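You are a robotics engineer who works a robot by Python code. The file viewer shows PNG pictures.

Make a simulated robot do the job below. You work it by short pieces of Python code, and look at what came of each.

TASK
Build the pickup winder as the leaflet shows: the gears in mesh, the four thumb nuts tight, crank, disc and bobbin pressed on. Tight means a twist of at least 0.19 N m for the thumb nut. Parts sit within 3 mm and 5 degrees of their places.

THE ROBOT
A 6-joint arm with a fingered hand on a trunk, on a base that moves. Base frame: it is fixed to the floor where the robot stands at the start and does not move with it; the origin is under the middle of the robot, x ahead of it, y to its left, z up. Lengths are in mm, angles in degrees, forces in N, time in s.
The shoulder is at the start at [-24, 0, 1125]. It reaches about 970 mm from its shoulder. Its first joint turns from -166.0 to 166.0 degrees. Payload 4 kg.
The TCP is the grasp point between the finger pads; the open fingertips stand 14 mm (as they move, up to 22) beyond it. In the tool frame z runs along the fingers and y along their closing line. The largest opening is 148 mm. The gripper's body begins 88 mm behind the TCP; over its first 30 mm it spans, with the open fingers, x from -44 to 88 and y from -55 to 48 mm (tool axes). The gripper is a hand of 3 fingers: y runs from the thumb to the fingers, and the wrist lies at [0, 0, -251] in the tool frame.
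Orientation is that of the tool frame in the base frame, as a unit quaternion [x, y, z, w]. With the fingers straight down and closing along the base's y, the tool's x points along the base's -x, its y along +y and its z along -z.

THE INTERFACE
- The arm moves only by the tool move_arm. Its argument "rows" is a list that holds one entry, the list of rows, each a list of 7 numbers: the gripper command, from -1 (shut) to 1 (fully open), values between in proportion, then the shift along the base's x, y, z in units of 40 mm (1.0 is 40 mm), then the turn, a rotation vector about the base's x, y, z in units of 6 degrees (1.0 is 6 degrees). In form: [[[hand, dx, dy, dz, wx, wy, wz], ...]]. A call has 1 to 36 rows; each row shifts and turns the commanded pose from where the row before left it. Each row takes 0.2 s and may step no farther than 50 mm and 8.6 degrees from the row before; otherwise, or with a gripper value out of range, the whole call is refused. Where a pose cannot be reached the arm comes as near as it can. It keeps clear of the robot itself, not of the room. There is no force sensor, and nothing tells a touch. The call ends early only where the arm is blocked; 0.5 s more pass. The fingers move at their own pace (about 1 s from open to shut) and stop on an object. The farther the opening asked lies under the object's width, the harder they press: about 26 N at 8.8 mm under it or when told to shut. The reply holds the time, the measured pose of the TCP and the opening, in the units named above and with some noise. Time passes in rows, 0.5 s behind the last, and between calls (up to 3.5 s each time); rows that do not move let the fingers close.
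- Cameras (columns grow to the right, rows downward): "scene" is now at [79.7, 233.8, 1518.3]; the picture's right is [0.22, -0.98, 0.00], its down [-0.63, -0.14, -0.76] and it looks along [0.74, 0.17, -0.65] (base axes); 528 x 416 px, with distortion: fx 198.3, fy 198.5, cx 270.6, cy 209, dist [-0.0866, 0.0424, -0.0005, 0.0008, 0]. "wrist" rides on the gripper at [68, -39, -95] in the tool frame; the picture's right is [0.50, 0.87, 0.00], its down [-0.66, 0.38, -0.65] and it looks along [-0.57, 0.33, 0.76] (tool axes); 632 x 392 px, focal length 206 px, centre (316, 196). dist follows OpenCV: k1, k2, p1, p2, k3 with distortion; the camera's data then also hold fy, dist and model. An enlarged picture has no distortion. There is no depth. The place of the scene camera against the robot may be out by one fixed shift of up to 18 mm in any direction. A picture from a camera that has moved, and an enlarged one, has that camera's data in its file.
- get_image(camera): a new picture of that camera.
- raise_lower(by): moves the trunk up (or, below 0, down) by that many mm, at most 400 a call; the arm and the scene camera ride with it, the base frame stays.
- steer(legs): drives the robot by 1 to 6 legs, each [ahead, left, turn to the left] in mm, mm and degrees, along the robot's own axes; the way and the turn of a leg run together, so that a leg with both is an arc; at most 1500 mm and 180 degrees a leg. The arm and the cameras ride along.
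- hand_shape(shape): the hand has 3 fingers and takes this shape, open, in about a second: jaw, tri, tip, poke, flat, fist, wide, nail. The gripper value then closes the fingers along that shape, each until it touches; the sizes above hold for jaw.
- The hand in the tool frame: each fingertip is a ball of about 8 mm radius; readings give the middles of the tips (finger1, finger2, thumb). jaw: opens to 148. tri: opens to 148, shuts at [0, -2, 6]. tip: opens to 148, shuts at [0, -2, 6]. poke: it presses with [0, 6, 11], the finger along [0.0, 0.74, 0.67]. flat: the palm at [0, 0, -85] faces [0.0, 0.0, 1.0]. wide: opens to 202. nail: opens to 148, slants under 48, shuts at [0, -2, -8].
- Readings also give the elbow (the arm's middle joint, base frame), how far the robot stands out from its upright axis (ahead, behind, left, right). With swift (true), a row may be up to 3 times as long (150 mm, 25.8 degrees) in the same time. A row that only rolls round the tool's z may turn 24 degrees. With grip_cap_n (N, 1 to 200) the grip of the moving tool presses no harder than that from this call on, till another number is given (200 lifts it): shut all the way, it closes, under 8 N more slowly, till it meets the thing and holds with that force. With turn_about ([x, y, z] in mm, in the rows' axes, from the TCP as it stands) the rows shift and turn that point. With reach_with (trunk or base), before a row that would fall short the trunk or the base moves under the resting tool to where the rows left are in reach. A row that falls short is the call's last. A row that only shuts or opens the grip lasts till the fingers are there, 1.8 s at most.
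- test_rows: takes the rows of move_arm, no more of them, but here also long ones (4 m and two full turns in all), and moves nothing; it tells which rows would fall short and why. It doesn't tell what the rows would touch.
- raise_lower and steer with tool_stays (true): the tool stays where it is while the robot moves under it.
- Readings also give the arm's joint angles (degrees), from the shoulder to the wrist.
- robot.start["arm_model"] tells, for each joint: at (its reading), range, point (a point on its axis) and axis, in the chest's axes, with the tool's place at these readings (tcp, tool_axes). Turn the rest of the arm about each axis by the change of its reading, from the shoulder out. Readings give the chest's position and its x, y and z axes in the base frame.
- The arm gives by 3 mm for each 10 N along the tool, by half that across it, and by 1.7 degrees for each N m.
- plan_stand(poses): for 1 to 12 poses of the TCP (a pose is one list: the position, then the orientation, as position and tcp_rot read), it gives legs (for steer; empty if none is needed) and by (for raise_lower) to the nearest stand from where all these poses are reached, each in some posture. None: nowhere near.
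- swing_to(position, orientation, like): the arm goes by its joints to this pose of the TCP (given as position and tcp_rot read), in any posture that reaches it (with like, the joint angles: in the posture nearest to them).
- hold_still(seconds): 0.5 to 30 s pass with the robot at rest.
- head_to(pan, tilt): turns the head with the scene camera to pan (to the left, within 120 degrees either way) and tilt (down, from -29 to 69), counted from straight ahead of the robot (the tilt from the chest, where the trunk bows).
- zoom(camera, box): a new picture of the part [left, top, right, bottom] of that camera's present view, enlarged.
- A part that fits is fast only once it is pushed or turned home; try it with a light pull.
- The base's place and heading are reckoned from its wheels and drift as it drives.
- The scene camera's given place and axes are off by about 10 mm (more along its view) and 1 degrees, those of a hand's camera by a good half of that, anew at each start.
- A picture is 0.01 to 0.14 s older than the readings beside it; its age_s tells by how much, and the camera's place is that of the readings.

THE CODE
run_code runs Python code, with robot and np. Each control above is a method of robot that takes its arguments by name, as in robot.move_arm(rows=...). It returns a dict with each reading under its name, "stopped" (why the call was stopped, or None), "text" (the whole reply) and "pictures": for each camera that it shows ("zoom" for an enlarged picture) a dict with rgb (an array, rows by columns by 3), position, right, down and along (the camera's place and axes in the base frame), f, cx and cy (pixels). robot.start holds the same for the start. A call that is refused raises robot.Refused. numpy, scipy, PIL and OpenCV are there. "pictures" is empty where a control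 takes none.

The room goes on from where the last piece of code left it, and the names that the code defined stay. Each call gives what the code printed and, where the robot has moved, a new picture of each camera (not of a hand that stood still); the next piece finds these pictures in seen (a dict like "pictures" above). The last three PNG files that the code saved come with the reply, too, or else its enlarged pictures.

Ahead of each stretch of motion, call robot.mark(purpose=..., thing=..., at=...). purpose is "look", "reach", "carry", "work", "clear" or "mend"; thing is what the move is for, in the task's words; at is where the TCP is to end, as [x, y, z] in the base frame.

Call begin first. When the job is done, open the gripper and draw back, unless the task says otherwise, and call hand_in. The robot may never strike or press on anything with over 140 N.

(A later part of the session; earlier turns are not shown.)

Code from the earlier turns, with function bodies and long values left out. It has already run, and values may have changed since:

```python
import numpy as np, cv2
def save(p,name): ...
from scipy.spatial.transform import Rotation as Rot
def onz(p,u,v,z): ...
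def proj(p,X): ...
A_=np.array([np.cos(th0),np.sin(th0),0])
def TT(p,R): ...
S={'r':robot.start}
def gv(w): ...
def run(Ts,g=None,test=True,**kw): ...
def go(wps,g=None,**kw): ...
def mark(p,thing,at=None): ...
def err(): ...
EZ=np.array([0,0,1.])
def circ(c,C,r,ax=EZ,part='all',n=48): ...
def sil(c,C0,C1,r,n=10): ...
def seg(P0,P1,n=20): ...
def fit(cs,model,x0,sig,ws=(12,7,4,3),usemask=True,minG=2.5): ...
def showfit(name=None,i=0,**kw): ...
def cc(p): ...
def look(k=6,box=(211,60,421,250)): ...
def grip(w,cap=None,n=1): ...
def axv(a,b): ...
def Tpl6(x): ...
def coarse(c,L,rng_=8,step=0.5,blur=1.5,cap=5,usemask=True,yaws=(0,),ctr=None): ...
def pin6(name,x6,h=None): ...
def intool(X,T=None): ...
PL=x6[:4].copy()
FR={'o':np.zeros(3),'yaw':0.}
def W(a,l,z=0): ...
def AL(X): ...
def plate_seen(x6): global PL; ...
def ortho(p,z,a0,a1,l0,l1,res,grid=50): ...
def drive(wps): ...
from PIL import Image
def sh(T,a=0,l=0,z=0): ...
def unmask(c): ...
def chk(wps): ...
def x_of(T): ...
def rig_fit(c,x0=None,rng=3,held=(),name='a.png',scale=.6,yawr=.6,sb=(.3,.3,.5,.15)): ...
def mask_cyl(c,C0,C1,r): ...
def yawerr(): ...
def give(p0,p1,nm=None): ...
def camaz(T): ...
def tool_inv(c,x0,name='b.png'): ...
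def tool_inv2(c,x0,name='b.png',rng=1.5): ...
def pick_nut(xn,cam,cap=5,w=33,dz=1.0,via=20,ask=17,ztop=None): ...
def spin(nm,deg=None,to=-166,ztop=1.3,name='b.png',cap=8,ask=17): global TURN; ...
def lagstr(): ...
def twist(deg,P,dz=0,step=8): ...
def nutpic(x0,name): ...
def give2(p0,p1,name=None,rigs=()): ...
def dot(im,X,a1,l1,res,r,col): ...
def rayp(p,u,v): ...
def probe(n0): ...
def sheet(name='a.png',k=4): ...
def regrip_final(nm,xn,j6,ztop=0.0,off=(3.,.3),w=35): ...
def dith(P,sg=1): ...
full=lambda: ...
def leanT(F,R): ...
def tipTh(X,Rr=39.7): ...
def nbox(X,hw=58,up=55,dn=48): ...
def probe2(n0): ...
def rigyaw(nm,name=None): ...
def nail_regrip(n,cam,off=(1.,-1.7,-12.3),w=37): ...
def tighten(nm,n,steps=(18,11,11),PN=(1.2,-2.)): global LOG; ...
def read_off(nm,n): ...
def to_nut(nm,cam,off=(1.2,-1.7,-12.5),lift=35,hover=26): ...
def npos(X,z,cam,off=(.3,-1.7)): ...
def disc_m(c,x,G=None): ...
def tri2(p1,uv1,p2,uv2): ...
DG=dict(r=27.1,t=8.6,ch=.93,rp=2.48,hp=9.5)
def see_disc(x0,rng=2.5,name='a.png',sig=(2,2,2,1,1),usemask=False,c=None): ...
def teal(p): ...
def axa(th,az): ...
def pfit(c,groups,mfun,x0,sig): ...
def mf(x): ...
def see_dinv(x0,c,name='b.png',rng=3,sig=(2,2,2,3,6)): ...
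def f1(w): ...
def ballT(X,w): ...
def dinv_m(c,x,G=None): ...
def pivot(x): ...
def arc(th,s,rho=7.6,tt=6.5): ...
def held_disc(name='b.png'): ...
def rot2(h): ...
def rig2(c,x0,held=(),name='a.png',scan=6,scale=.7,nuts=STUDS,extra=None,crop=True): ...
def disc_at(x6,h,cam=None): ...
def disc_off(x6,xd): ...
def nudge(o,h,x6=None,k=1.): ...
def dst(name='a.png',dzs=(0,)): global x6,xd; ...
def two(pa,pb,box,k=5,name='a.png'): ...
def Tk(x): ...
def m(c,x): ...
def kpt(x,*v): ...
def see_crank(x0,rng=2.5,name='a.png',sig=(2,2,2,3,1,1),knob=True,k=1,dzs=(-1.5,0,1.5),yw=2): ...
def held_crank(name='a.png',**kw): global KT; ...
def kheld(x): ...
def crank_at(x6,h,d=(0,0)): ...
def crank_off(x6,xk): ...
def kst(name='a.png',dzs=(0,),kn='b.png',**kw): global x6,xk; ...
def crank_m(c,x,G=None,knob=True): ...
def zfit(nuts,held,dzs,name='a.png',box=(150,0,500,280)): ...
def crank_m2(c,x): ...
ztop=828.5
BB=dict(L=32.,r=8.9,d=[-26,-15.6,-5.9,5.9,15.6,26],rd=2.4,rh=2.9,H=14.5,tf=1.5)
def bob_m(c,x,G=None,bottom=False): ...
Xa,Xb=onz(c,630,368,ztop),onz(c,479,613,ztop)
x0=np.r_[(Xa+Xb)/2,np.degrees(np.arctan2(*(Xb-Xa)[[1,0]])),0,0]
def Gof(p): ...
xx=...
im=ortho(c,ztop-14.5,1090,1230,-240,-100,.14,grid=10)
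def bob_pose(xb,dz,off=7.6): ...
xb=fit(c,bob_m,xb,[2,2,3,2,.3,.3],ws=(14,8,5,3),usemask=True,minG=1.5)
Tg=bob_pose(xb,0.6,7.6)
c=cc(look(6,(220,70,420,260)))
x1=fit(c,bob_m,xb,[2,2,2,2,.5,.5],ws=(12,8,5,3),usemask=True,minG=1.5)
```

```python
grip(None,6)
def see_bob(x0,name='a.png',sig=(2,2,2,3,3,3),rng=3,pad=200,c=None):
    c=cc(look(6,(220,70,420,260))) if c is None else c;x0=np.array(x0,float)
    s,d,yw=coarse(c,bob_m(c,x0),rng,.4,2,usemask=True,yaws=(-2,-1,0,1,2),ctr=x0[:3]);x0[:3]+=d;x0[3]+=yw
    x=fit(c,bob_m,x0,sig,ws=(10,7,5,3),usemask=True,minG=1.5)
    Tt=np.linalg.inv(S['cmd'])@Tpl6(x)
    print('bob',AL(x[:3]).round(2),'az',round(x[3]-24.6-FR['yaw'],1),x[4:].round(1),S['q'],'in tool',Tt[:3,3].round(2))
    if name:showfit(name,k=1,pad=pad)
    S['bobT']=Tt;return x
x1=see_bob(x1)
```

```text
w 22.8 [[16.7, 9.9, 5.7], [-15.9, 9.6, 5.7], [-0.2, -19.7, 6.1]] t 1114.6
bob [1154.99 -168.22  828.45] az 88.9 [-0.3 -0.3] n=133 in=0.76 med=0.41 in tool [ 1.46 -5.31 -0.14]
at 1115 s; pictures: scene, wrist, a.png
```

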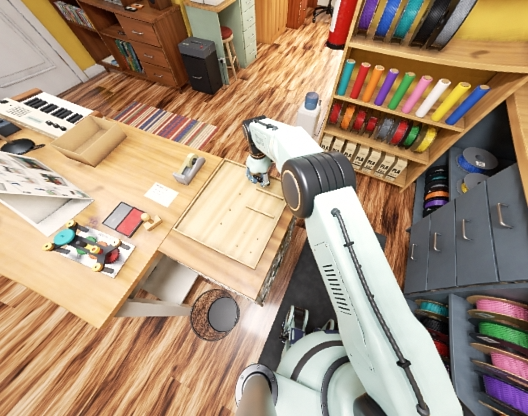

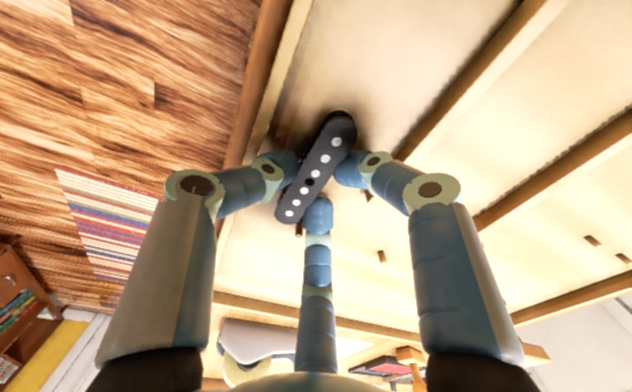

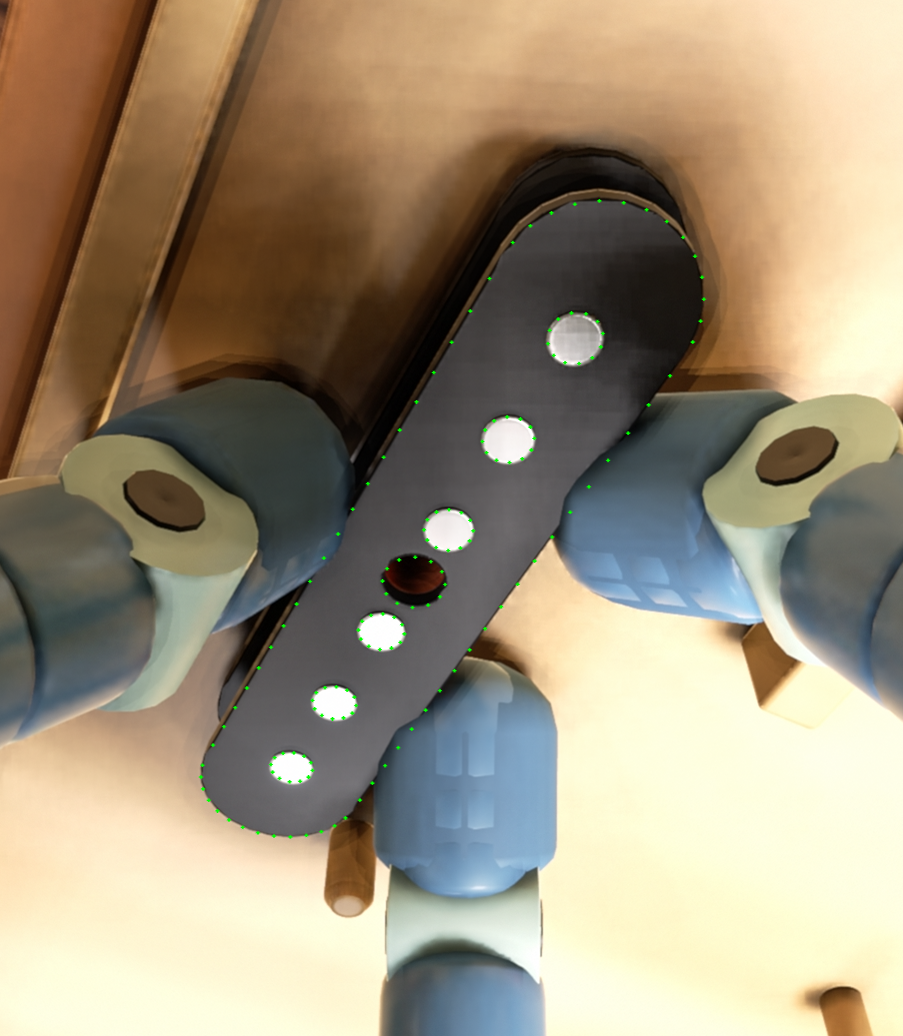

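```python
B0=S['bobT'].copy()
mark('carry','bobbin',W(622,275,916))
T=S['cmd'].copy();run([sh(T,z=3),sh(T,z=9),sh(T,z=16)])
x1=see_bob(x_of(S['cmd']@B0));print(S['r']['width'],S['r']['fingertips'])
```

```text
bob [1154.54 -168.01  845.09] az 88.6 [ 0.1 -0.5] n=126 in=0.71 med=0.53 in tool [ 1.27 -4.85 -0.78]
21.7 [[13.6, 8.1, 5.4], [-11.9, 9.5, 5.0], [0.5, -19.1, 5.2]]
at 1116 s; pictures: scene, wrist, a.png
```

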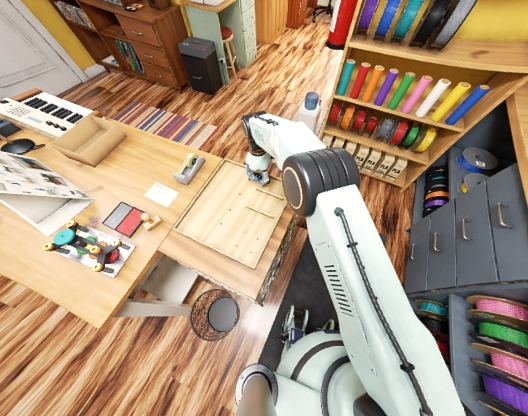

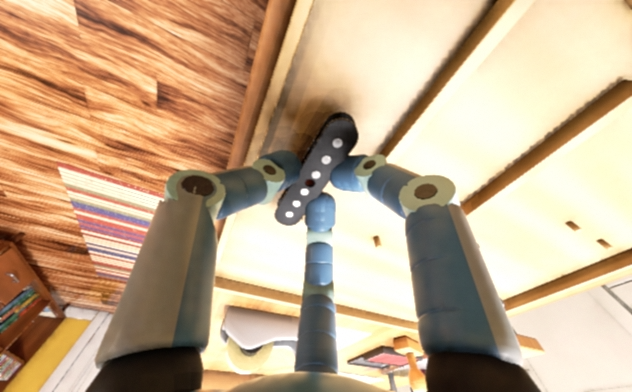

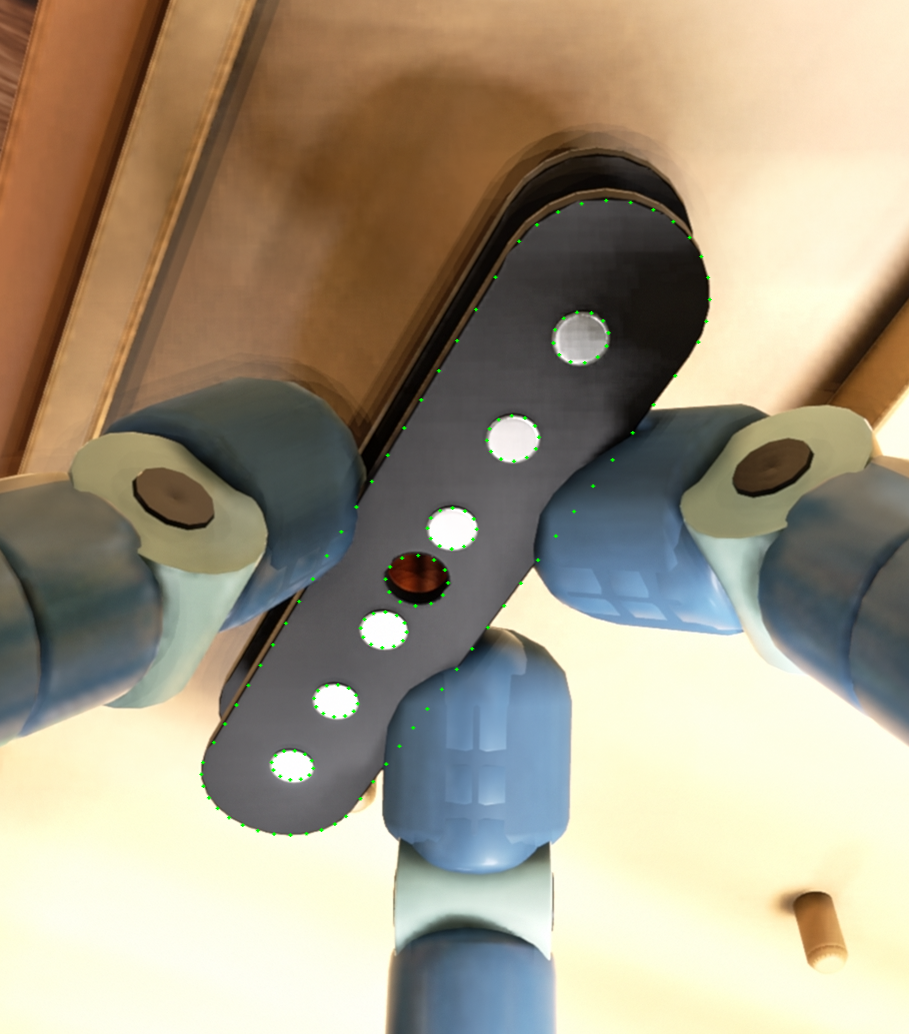

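```python
B1=S['bobT'].copy();print(PL,PL[3]-24.6-FR['yaw'])
T=S['cmd'].copy();Rz=Rot.from_euler('z',7,degrees=True).as_matrix()
T1=sh(T,a=-8,z=50);T2=TT(W(1138,-167,952),Rz@T[:3,:3]);T1[:3,:3]=Rot.from_euler('z',3,degrees=True).as_matrix()@T[:3,:3]
go([T1,T2],v=12,acc=3,rad=20);err()
x1=see_bob(x_of(S['cmd']@B1));print(S['r']['width'],S['r']['fingertips'])
```

```text
[351.399 432.316 813.5    41.611] 5.584273661363994
cam-cmd [ 0.07  0.3  -6.21] [-0.71 -0.31 -0.28] read-cmd [ 0.3 -0.5 -7.1] w 21.7 q [ -42.    52.8   51.1   -5.9   70.8 -135.3] t 1118.4
bob [1142.91 -167.73  952.66] az 95.5 [ 0.3 -0.6] n=126 in=0.71 med=0.49 in tool [ 1.16 -4.83 -0.66]
21.7 [[13.6, 8.1, 5.4], [-11.9, 9.5, 5.0], [0.5, -19.1, 5.2]]
at 1118 s; pictures: scene, wrist, a.png
```

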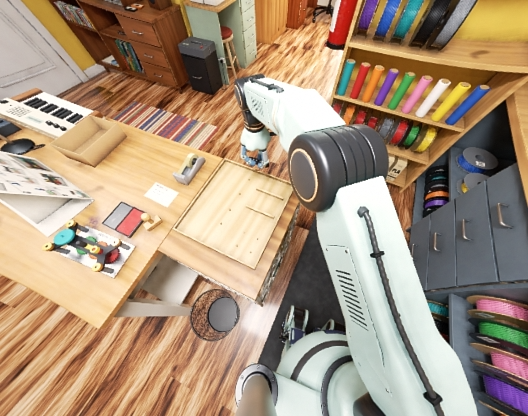

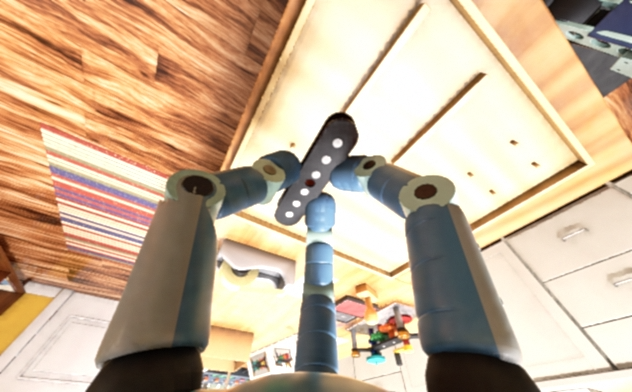

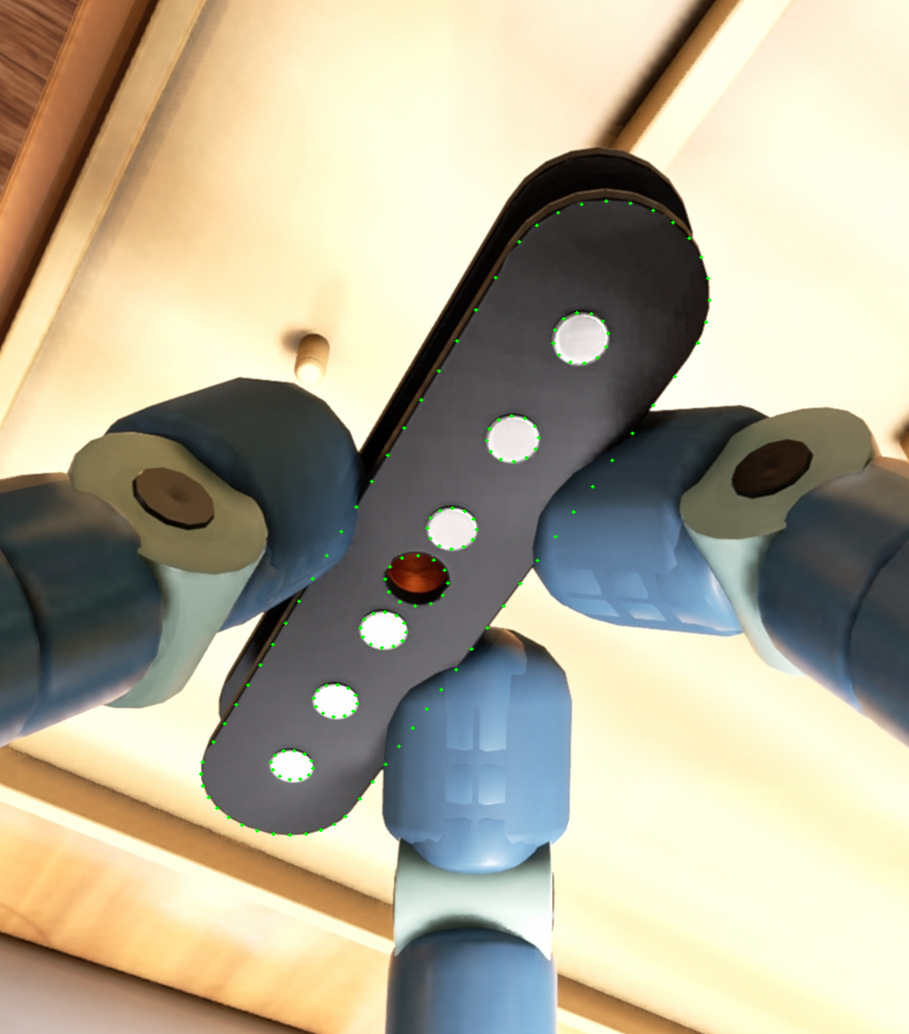

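```python
B1=S['bobT'].copy()
b=S['r']['robot x, y, heading'];bA=AL([b[0],b[1],0]);hd=b[2]-24.8-FR['yaw'];s4=AL(pin6('s4',np.r_[PL[:2],819,PL[3],0,0],80));tg=bA[:2]+s4[:2]-AL(x1[:3])[:2];print(bA,hd,s4,tg,chk([(290,-456),tuple(tg)]))
drive([(290,-456,hd),(tg[0],tg[1],hd)])
x1=see_bob(x_of(S['cmd']@B1),name=None);print(S['r']['width'],S['r']['fingertips'])
c=cc(look(4,(130,0,520,300)));save(c,'a.png')
```

```text
[ 705.64  -659.907    0.   ] 5.7732136476228355 [630.141 276.021 899.   ] [ 192.867 -216.159] [(413, 282), (392, 451)]
base [ 195.1 -215.6] 6.4 tcp [622.4 281.6 952. ] t 1123.7
bob [627.47 280.66 952.67] az 96.3 [ 1.3 -1.2] n=129 in=0.77 med=0.37 in tool [ 1.41 -4.93 -0.67]
21.8 [[13.6, 8.1, 5.4], [-10.8, 9.1, 4.1], [0.5, -19.1, 5.2]]
at 1124 s; pictures: scene, wrist, a.png
```

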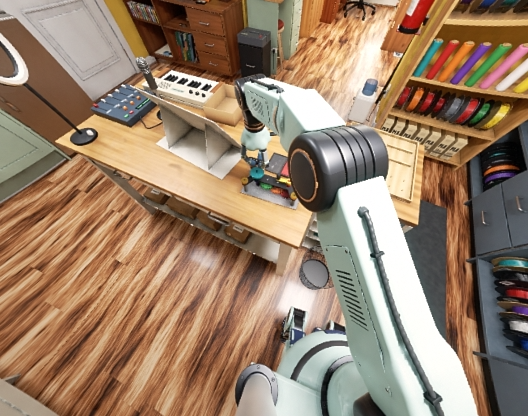

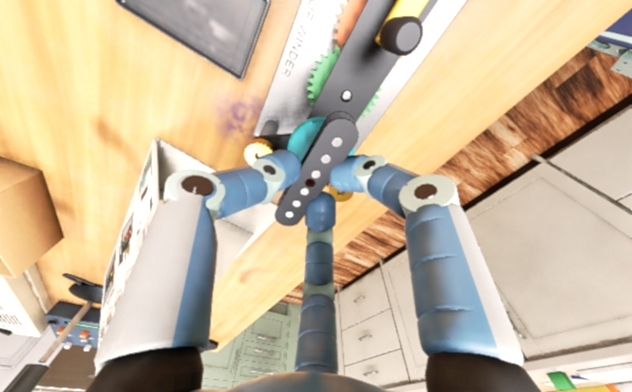

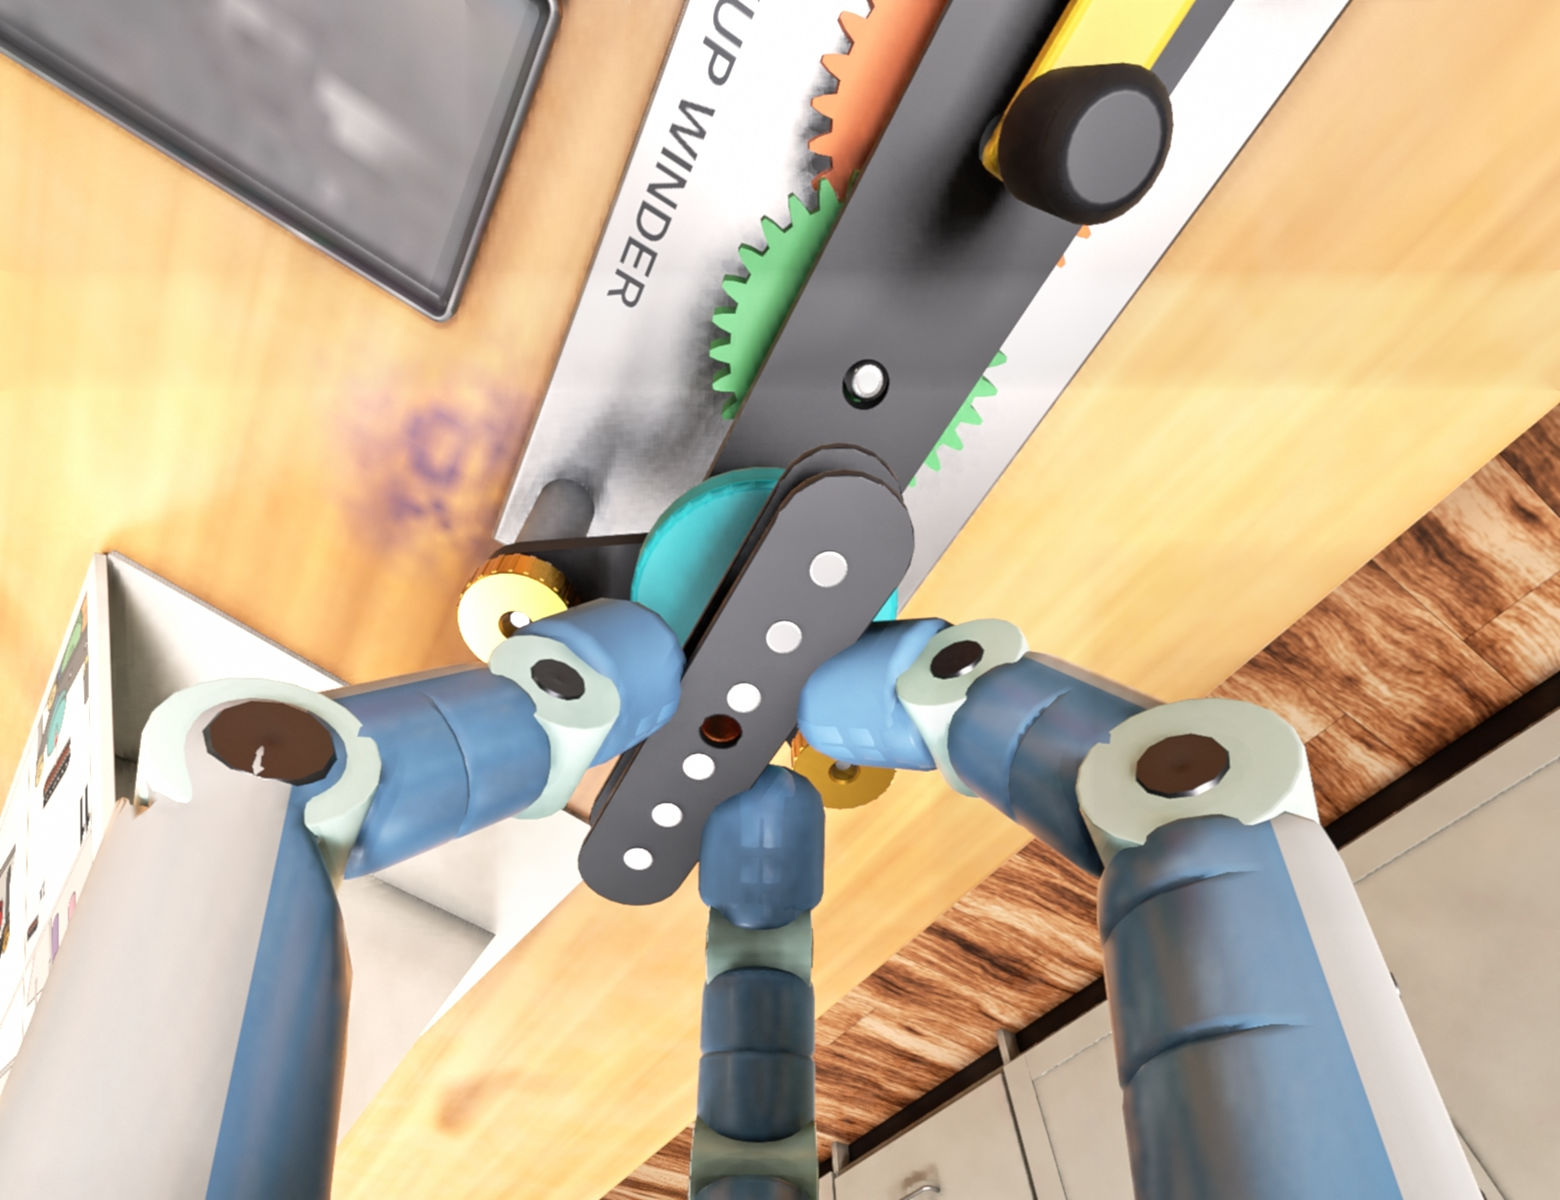

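```python
def bpt(x,*v):return (Tpl6(x)@np.r_[v,1.])[:3]
def bheld(x):return [(bpt(x,u,0,-15),bpt(x,u,0,.5),10.2) for u in np.linspace(-32,32,17)]
def kmask(x6):
    f=lambda *v:(Tpl6(x6)@np.r_[v,1.])[:3]
    return [(f(0,-63,72),f(0,-63,84),13),(f(0,-55,75),f(0,-21,75),9.5),(f(0,-21.6,72),f(0,-21.6,105),10)]
c=cc(look(5,(200,0,500,230)))
x0=np.r_[PL[:2],819,PL[3],0,0]
xr=rig_fit(c,x0,rng=18,held=bheld(x1),name='b.png',scale=.5)
xr=rig2(c,xr,held=bheld(x1)+kmask(xr),scan=2,name='a.png',scale=.9)
```

```text
rig [624.15 223.16 818.98] [42.66  0.48 -0.18  0.54  0.77 49.79 -0.07] n=93 in=0.80 med=0.31 [49, 48]
rig [624.   223.59 818.99] [42.57  0.7  -0.48  0.5   0.13 49.23 -0.  ] n=168 in=0.72 med=0.41 81 s4 [616.33 285.25 889.75] s1 [630.63 159.95 898.21]
at 1124 s; pictures: b.png, a.png
```

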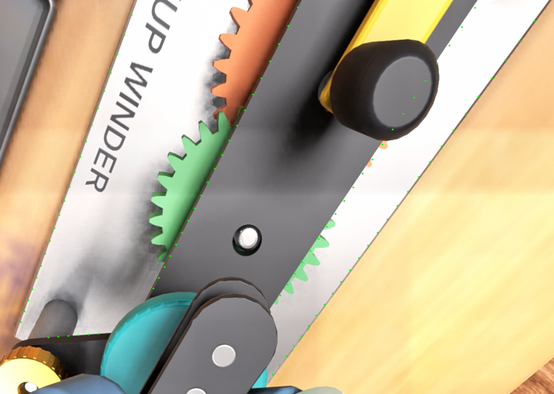

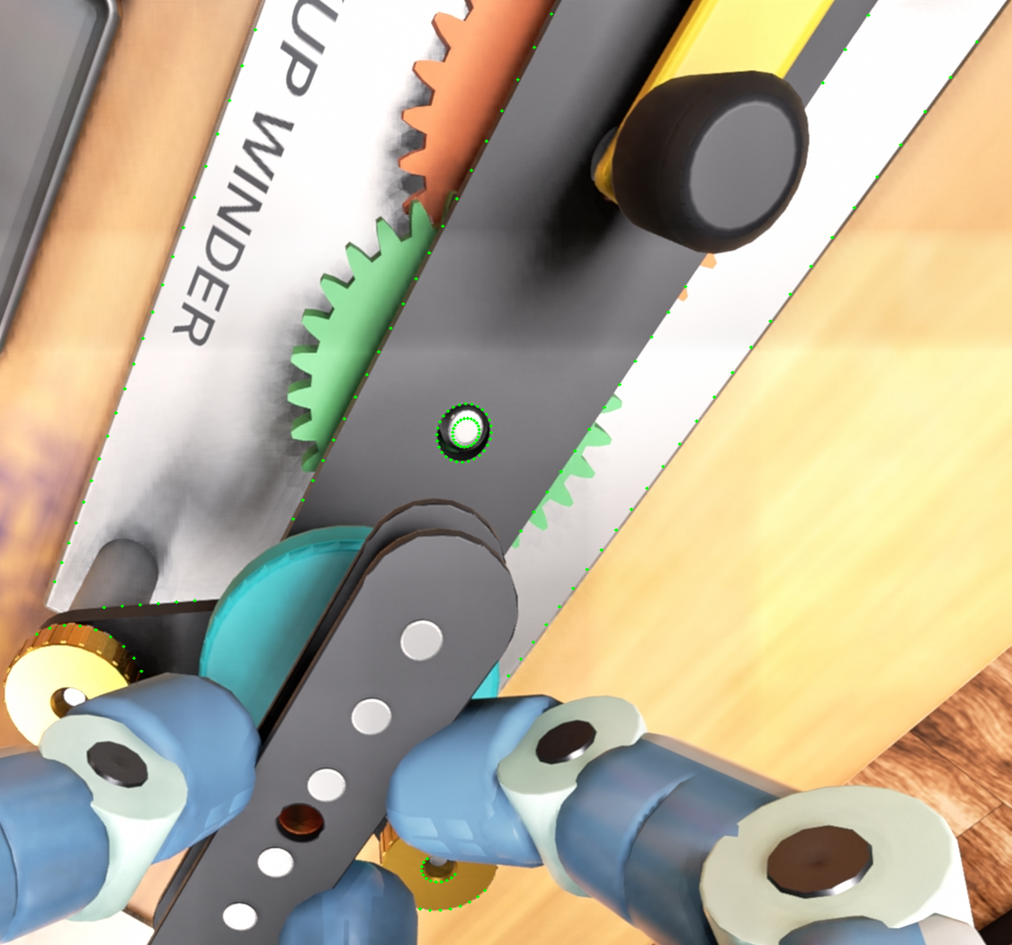

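```python
x6=xr[:6].copy();plate_seen(x6)
def bob_off(x6,xb,P=None):
    T=np.linalg.inv(Tpl6(x6))@Tpl6(xb);o=(T@np.array([0,0,-BB['H'],1]))[:3]
    p=np.array([0,63,0.]) if P is None else np.r_[(np.linalg.inv(Tpl6(x6))@np.r_[P,1])[:2],0]
    o=o-p;print('hole bottom vs pin',o[:2].round(2),'bottom at h',o[2].round(2),'yaw',round(np.degrees(np.arctan2(T[1,0],T[0,0]))-90,1),'tilt',np.degrees(T[:2,2]).round(1));return o
o=bob_off(x6,x1)
T=nudge(o+[5,0,0],118);go([T],v=10,acc=3);err()
x1=see_bob(x_of(S['cmd']@S['bobT']),name=None)
c=cc(look(6,(230,40,430,240)));save(c,'b.png')
xr=rig2(cc(look(5,(200,0,500,230))),x6,held=bheld(x1)+kmask(x6),scan=2,name='a.png',scale=.7);o=bob_off(xr,x1)
```

```text
hole bottom vs pin [10.63 -4.92] bottom at h 118.4 yaw -0.3 tilt [ 1.7 -0.5]
cam-cmd [-0.43 -0.39 -7.25] [-0.54 -0.31 -0.03] read-cmd [-0.3 -0.7 -5.4] w 21.8 q [ -43.2   51.    55.1   -6.1   68.7 -133.8] t 1124.7
bob [624.75 273.86 952.15] az 94.7 [ 1.2 -1.3] n=125 in=0.76 med=0.34 in tool [ 1.28 -5.03 -0.63]
rig [636.28 213.34 819.02] [42.55  0.78 -0.2   0.5   0.2  49.75 -0.06] n=174 in=0.80 med=0.32 97 s4 [630.02 275.06 889.87] s1 [642.22 149.53 898.16]
hole bottom vs pin [-5.49  0.29] bottom at h 117.81 yaw -0.9 tilt [ 1.4 -0.5]
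at 1125 s; pictures: scene, wrist, b.png, a.png
```

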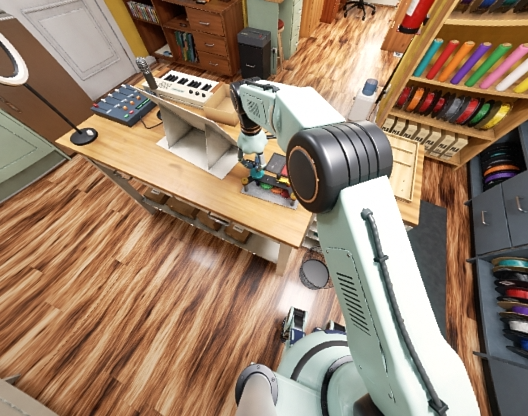

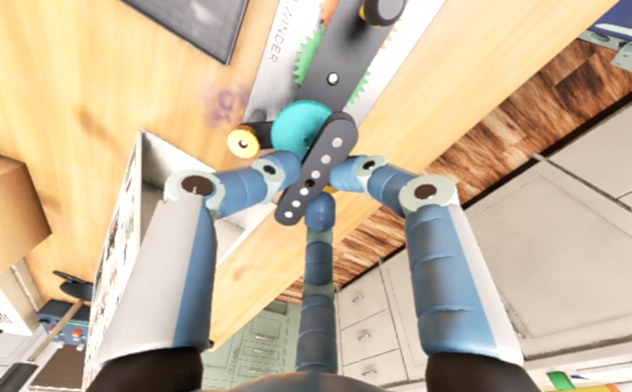

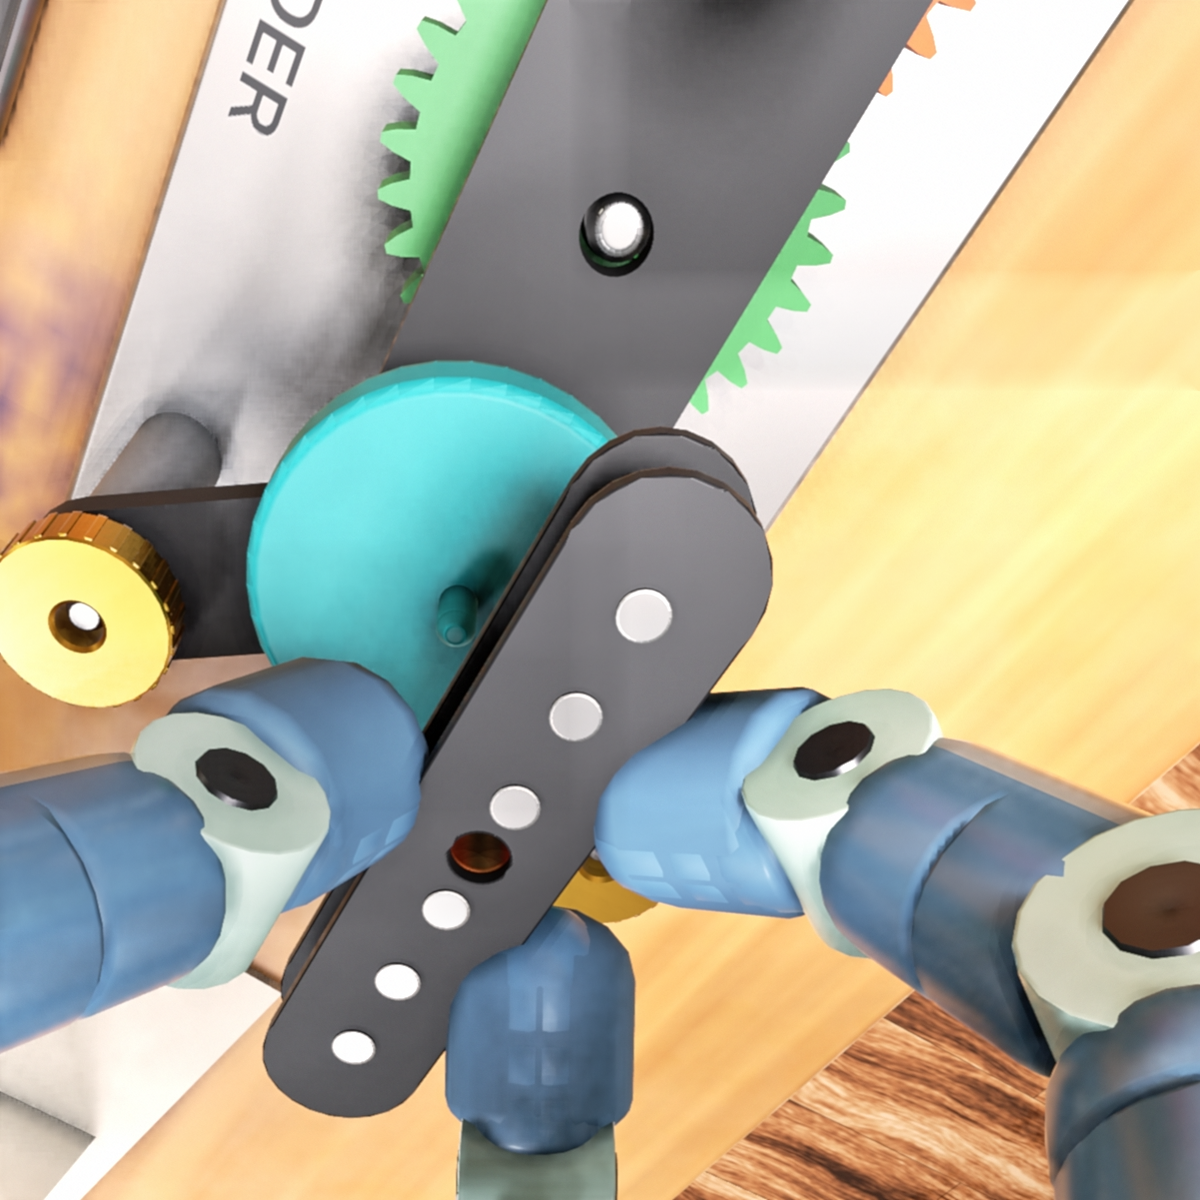

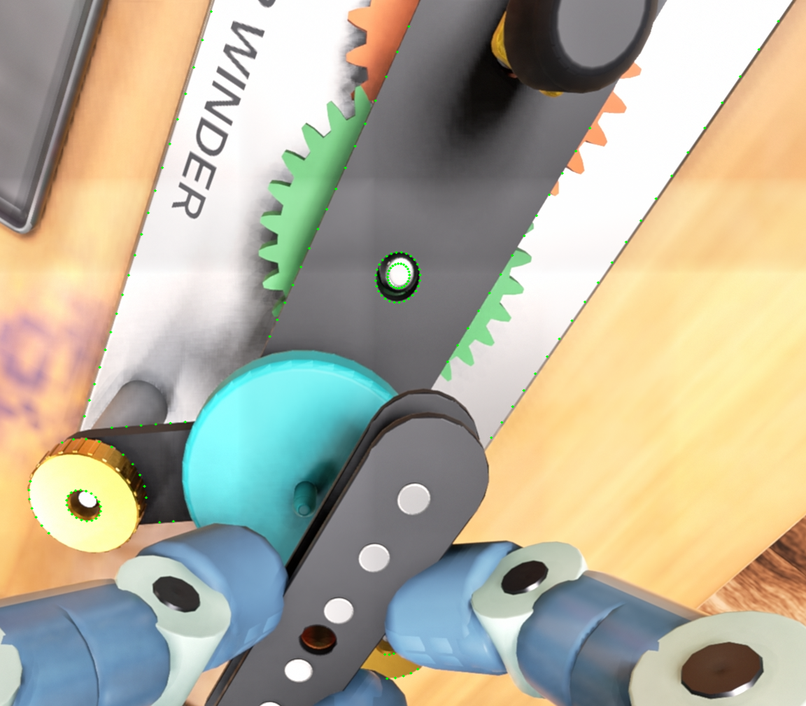

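```python
x6=xr[:6].copy()
def disc_under(c,xd,xb,name='a.png',rng=2,sig=(2,2,1,.7,.7)):
    unmask(c)
    for h_ in bheld(xb):mask_cyl(c,h_[0],h_[1],9.3)
    xd=np.array(xd,float)
    def m(c,x):
        ax=axv(x[3],x[4]);C=np.array(x[:3]);G=DG
        return [circ(c,C-ax*G['ch'],G['r']-.1,ax,(-265,-65),70),circ(c,C,G['r']-1.3,ax,(-50,50),30),circ(c,C-ax*G['t'],G['r']-.1,ax,(-62,62),50),circ(c,C,G['rp'],ax,(-80,80),16),sil(c,C+ax*1,C+ax*(G['hp']-3),G['rp'],6)]
    s,d,_=coarse(c,m(c,xd),rng,.2,1.3,usemask=True);xd[:3]+=d
    x=fit(c,m,xd,sig,ws=(6,4,3),minG=.8,usemask=True);print('disc',AL(x[:3]).round(2),x[3:].round(2),S['q'])
    if name:showfit(name,k=2,pad=40)
    return x
ax=Tpl6(x6)[:3,2];xd0=np.r_[pin6('s4',x6,80),np.degrees(ax[:2])];print(AL(xd0[:3]),xd0[3:])
xd=disc_under(c,xd0,x1)
ptop=xd[:3]+axv(*xd[3:])*9.5;print('pin top',AL(ptop),proj(c,ptop),'by pixel',AL(onz(c,453,633,ptop[2])))
# bobbin lower flange
unmask(c)
def low_m(c,x):
    T=Tpl6(x[:6]);R=T[:3,:3];f=lambda *v:R@np.array(v,float)+T[:3,3];G=BB;H=x[6];r=x[7]
    cl=(np.linalg.inv(T)@np.r_[c['position'],1])[:3];sx,sy=np.sign(cl[:2])
    t=np.radians(np.linspace(-50,85,16))*sy;P=np.array([f(sx*(G['L']+r*np.cos(a)),r*np.sin(a),-H) for a in t]);D=np.array([R@np.array([-sx*np.sin(a),np.cos(a),0]) for a in t])
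    return bob_m(c,x)+[(P,D),seg(f(sx*8,sy*r,-H),f(sx*32,sy*r,-H),12)]
xl=fit(c,low_m,np.r_[x1,14.5,8.85],[.5,.5,.5,.5,1,1,2,.05],ws=(8,5,3),usemask=True,minG=1.2);print(AL(xl[:3]).round(2),xl[3:].round(2),S['q']);showfit('b.png',k=1.5,pad=40)
```

```text
[629.994 274.921 899.873] [ 0.38 -0.71]
disc [629.41 275.35 899.58] [ 0.05 -0.64] n=54 in=0.91 med=0.29
pin top [629.349 275.264 909.084] [[454.412 637.378]] by pixel [629.803 274.868 909.084]
[624.74 273.87 952.12] [131.7    1.72  -1.26  12.75   8.85] n=154 in=0.75 med=0.36
at 1125 s; pictures: a.png, b.png
```

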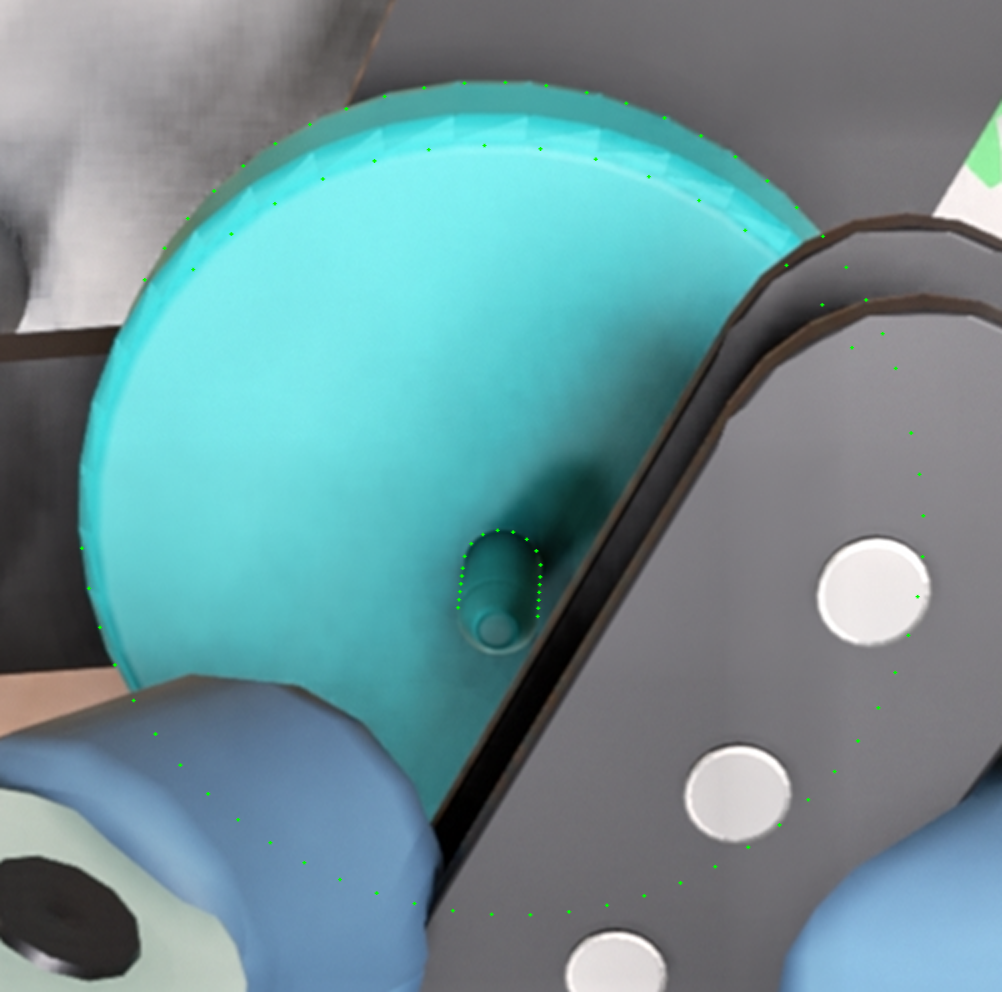

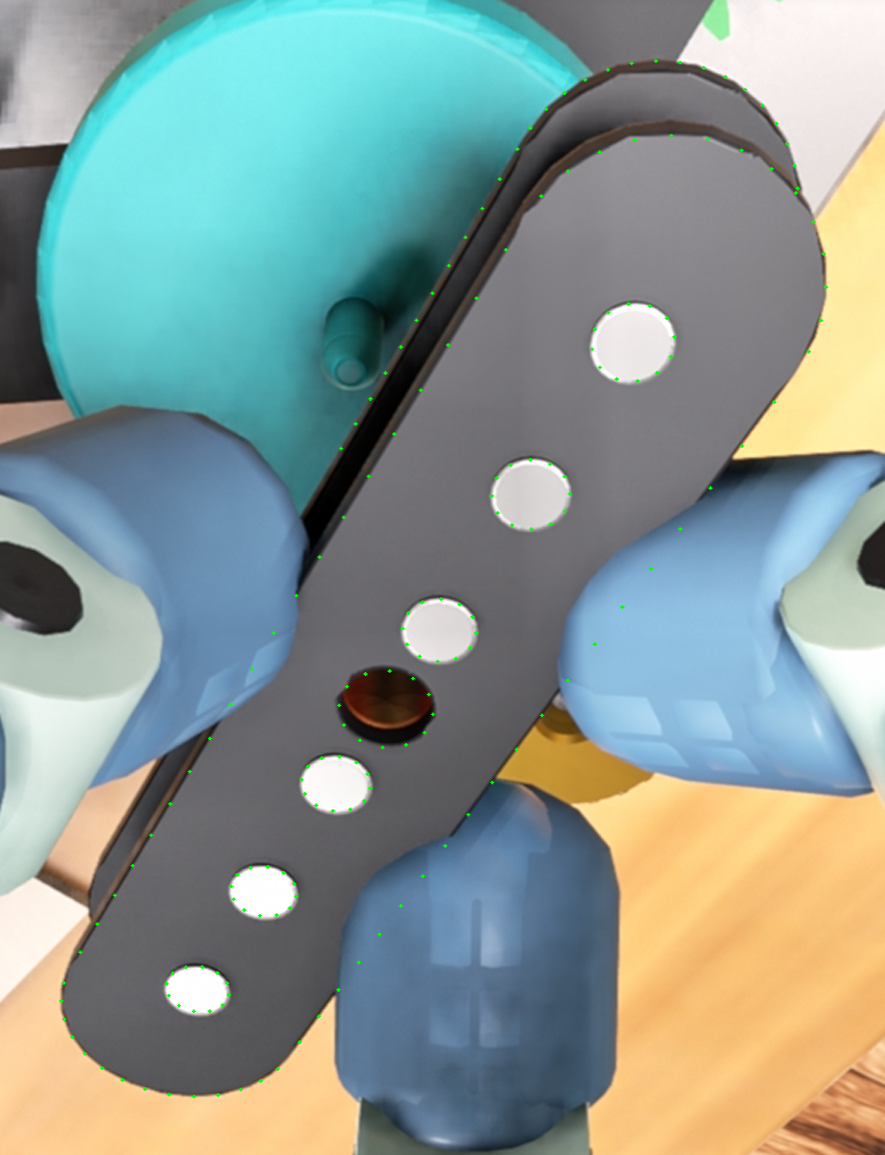

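```python
BB['H']=13.
x1=x1.copy();Bt=np.linalg.inv(S['cmd'])@Tpl6(x1)
def bob_goal(xd,x6,gap,Bt):
    ax=axv(*xd[3:5]);Rp=Tpl6(x6)[:3,:3];u=Rp[:,1]-ax*(Rp[:,1]@ax);u/=np.linalg.norm(u)
    Tb=TT(xd[:3]+ax*(gap+BB['H']),np.c_[u,np.cross(ax,u),ax]);return Tb@np.linalg.inv(Bt)
xd_=xd.copy();xd_[3:]=[.2,-.6]
Tg=bob_goal(xd_,x6,13.5,Bt);print(AL(Tg[:3,3]),np.degrees(Rot.from_matrix(Tg[:3,:3]@S['cmd'][:3,:3].T).as_rotvec()))
mark('carry','bobbin',bob_goal(xd_,x6,0,Bt)[:3,3])
go([sh(Tg,z=10),Tg],v=9,acc=3,rad=8);err()
c=cc(look(6,(215,50,415,250)))
x1=see_bob(x_of(S['cmd']@Bt),name=None,c=c,rng=1.2)
xd=disc_under(c,xd,x1,name='b.png')
xr=rig2(cc(look(5,(180,0,480,230))),x6,held=bheld(x1)+kmask(x6),scan=2,name='a.png',scale=.7);o=bob_off(xr,x1);o=bob_off(xr,x1,xd[:3]);print(S['r']['fingertips'])
```

```text
[624.206 275.879 925.313] [ 0.459 -1.531  0.825]
cam-cmd [ 1.57  0.35 -6.17] [-0.77 -0.3  -0.19] read-cmd [-0.5 -1.4 -6.5] w 22.2 q [ -43.4   53.1   55.5   -8.1   65.8 -133.3] t 1126.0
bob [629.26 275.22 926.39] az 95.1 [0.4 0.6] n=133 in=0.79 med=0.37 in tool [ 1.14 -4.99 -0.93]
disc [629.34 274.47 899.68] [ 1.31 -0.68] n=27 in=0.93 med=0.34
rig [636.32 212.56 819.01] [42.74  1.07  0.02  0.73  0.57 49.33 -0.08] n=157 in=0.80 med=0.23 79 s4 [630.16 273.94 890.17] s1 [642.8  148.41 897.82]
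hole bottom vs pin [-0.88  1.65] bottom at h 93.19 yaw -0.6 tilt [0.4 1.7]
hole bottom vs pin [-0.11  0.87] bottom at h 93.19 yaw -0.6 tilt [0.4 1.7]
[[12.0, 9.9, 4.1], [-10.6, 8.9, 3.8], [0.5, -19.1, 5.2]]
at 1126 s; pictures: scene, wrist, b.png, a.png
```

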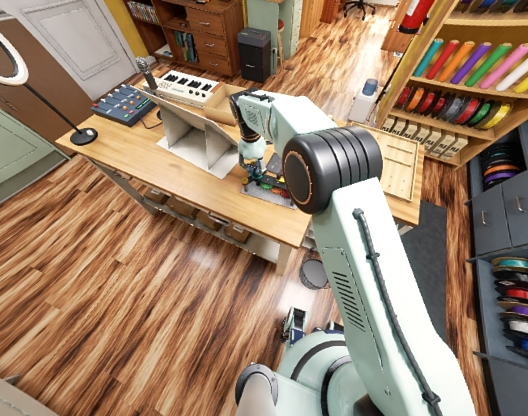

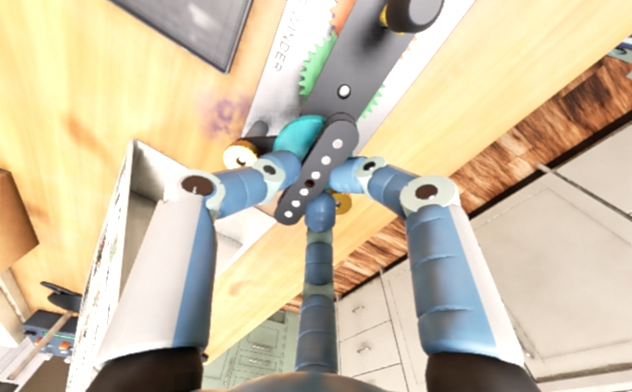

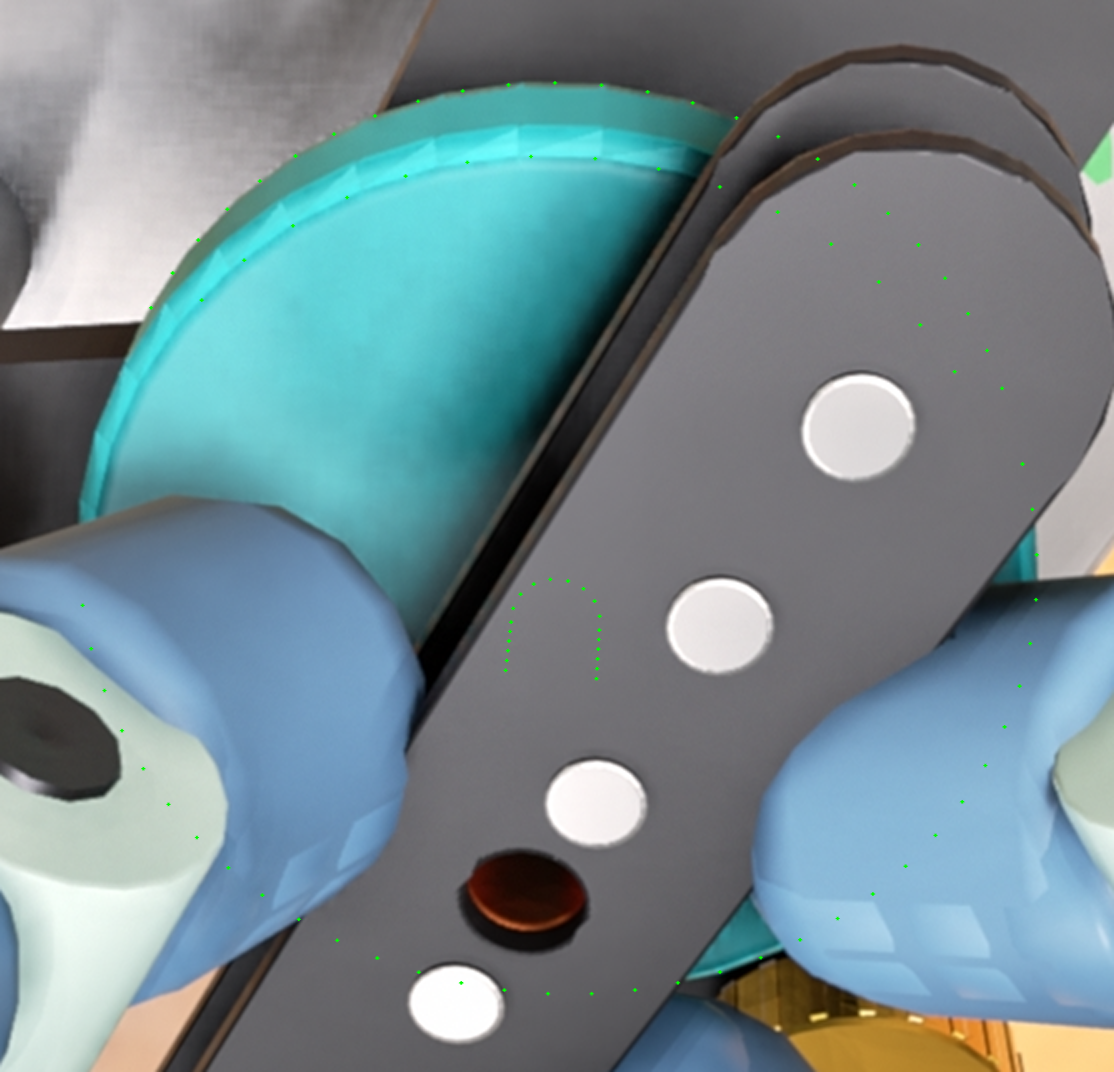

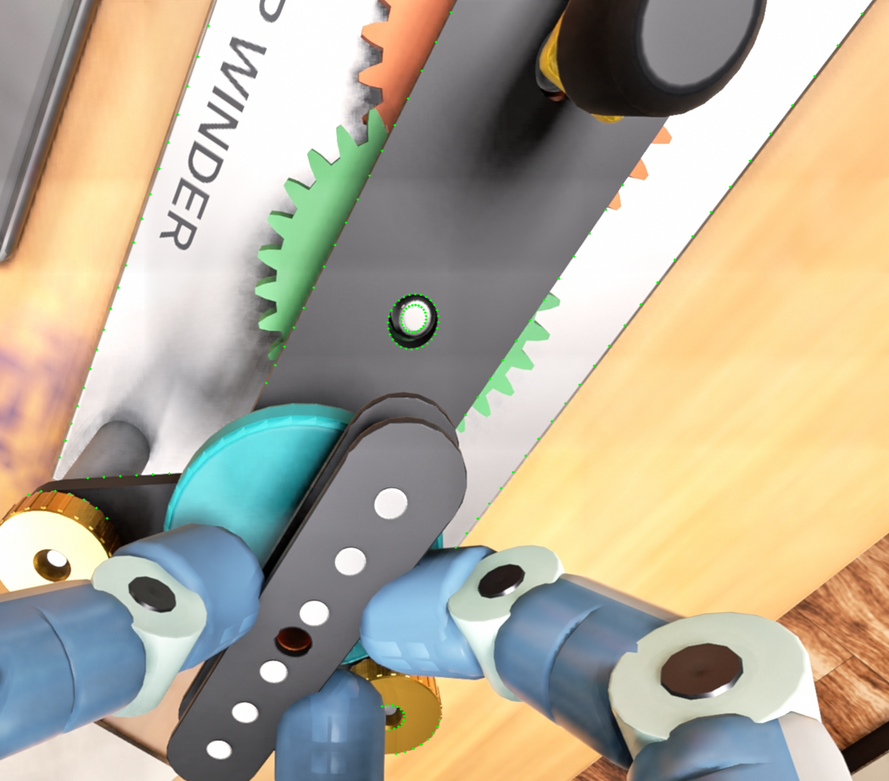

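```python
x6=xr[:6].copy();XB=x6.copy();Bt=S['bobT'].copy()
T1=nudge(o,91.5);T2=nudge(o,84.5)
go([T1,T2],v=4,acc=2,rad=1.5);err()
def look_bob(nm=True):
    global x1,xd,xr,c,o
    c=cc(look(6,(215,50,415,250)))
    x1=see_bob(x_of(S['cmd']@S['bobT']),name=None,c=c,rng=1.2)
    xd=disc_under(c,xd,x1,name=None,rng=1)
    if nm:
        im=np.asarray(c['rgb']).astype(np.uint8);Image.fromarray(im[250:1100,150:1000]).save('b.png')
    xr=rig2(cc(look(5,(180,0,480,230))),x6,held=bheld(x1)+kmask(x6),scan=2,name='a.png' if nm else None,scale=.7);o=bob_off(xr,x1,xd[:3])
    print('disc top h',(np.linalg.inv(Tpl6(xr))@np.r_[xd[:3],1])[2].round(2),'gap',round((x1[:3]-xd[:3])[2]-BB['H'],2),S['r']['fingertips'])
look_bob()
```

```text
cam-cmd [ 0.57 -0.4  -7.05] [-0.62 -0.42 -0.06] read-cmd [ 0.8 -0.4 -5.2] w 21.2 q [ -43.2   53.6   55.9   -8.1   64.9 -133.3] t 1127.0
bob [629.33 274.38 917.36] az 95.5 [-0.4 -0.5] n=133 in=0.77 med=0.35 in tool [ 1.26 -4.87 -0.61]
disc [628.93 274.63 899.29] [ 1.47 -0.64] n=24 in=1.00 med=0.26
rig [635.83 212.69 818.37] [42.71  1.08  0.05  0.75  0.6  49.28 -0.06] n=147 in=0.81 med=0.22 75 s4 [629.75 274.06 889.54] s1 [642.33 148.52 897.16]
hole bottom vs pin [ 0.47 -0.08] bottom at h 84.8 yaw -0.2 tilt [-0.5  0.6]
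disc top h 79.73 gap 5.07 [[12.3, 10.5, 4.3], [-10.6, 8.9, 3.8], [0.5, -19.1, 5.2]]
at 1127 s; pictures: scene, wrist, b.png, a.png
```

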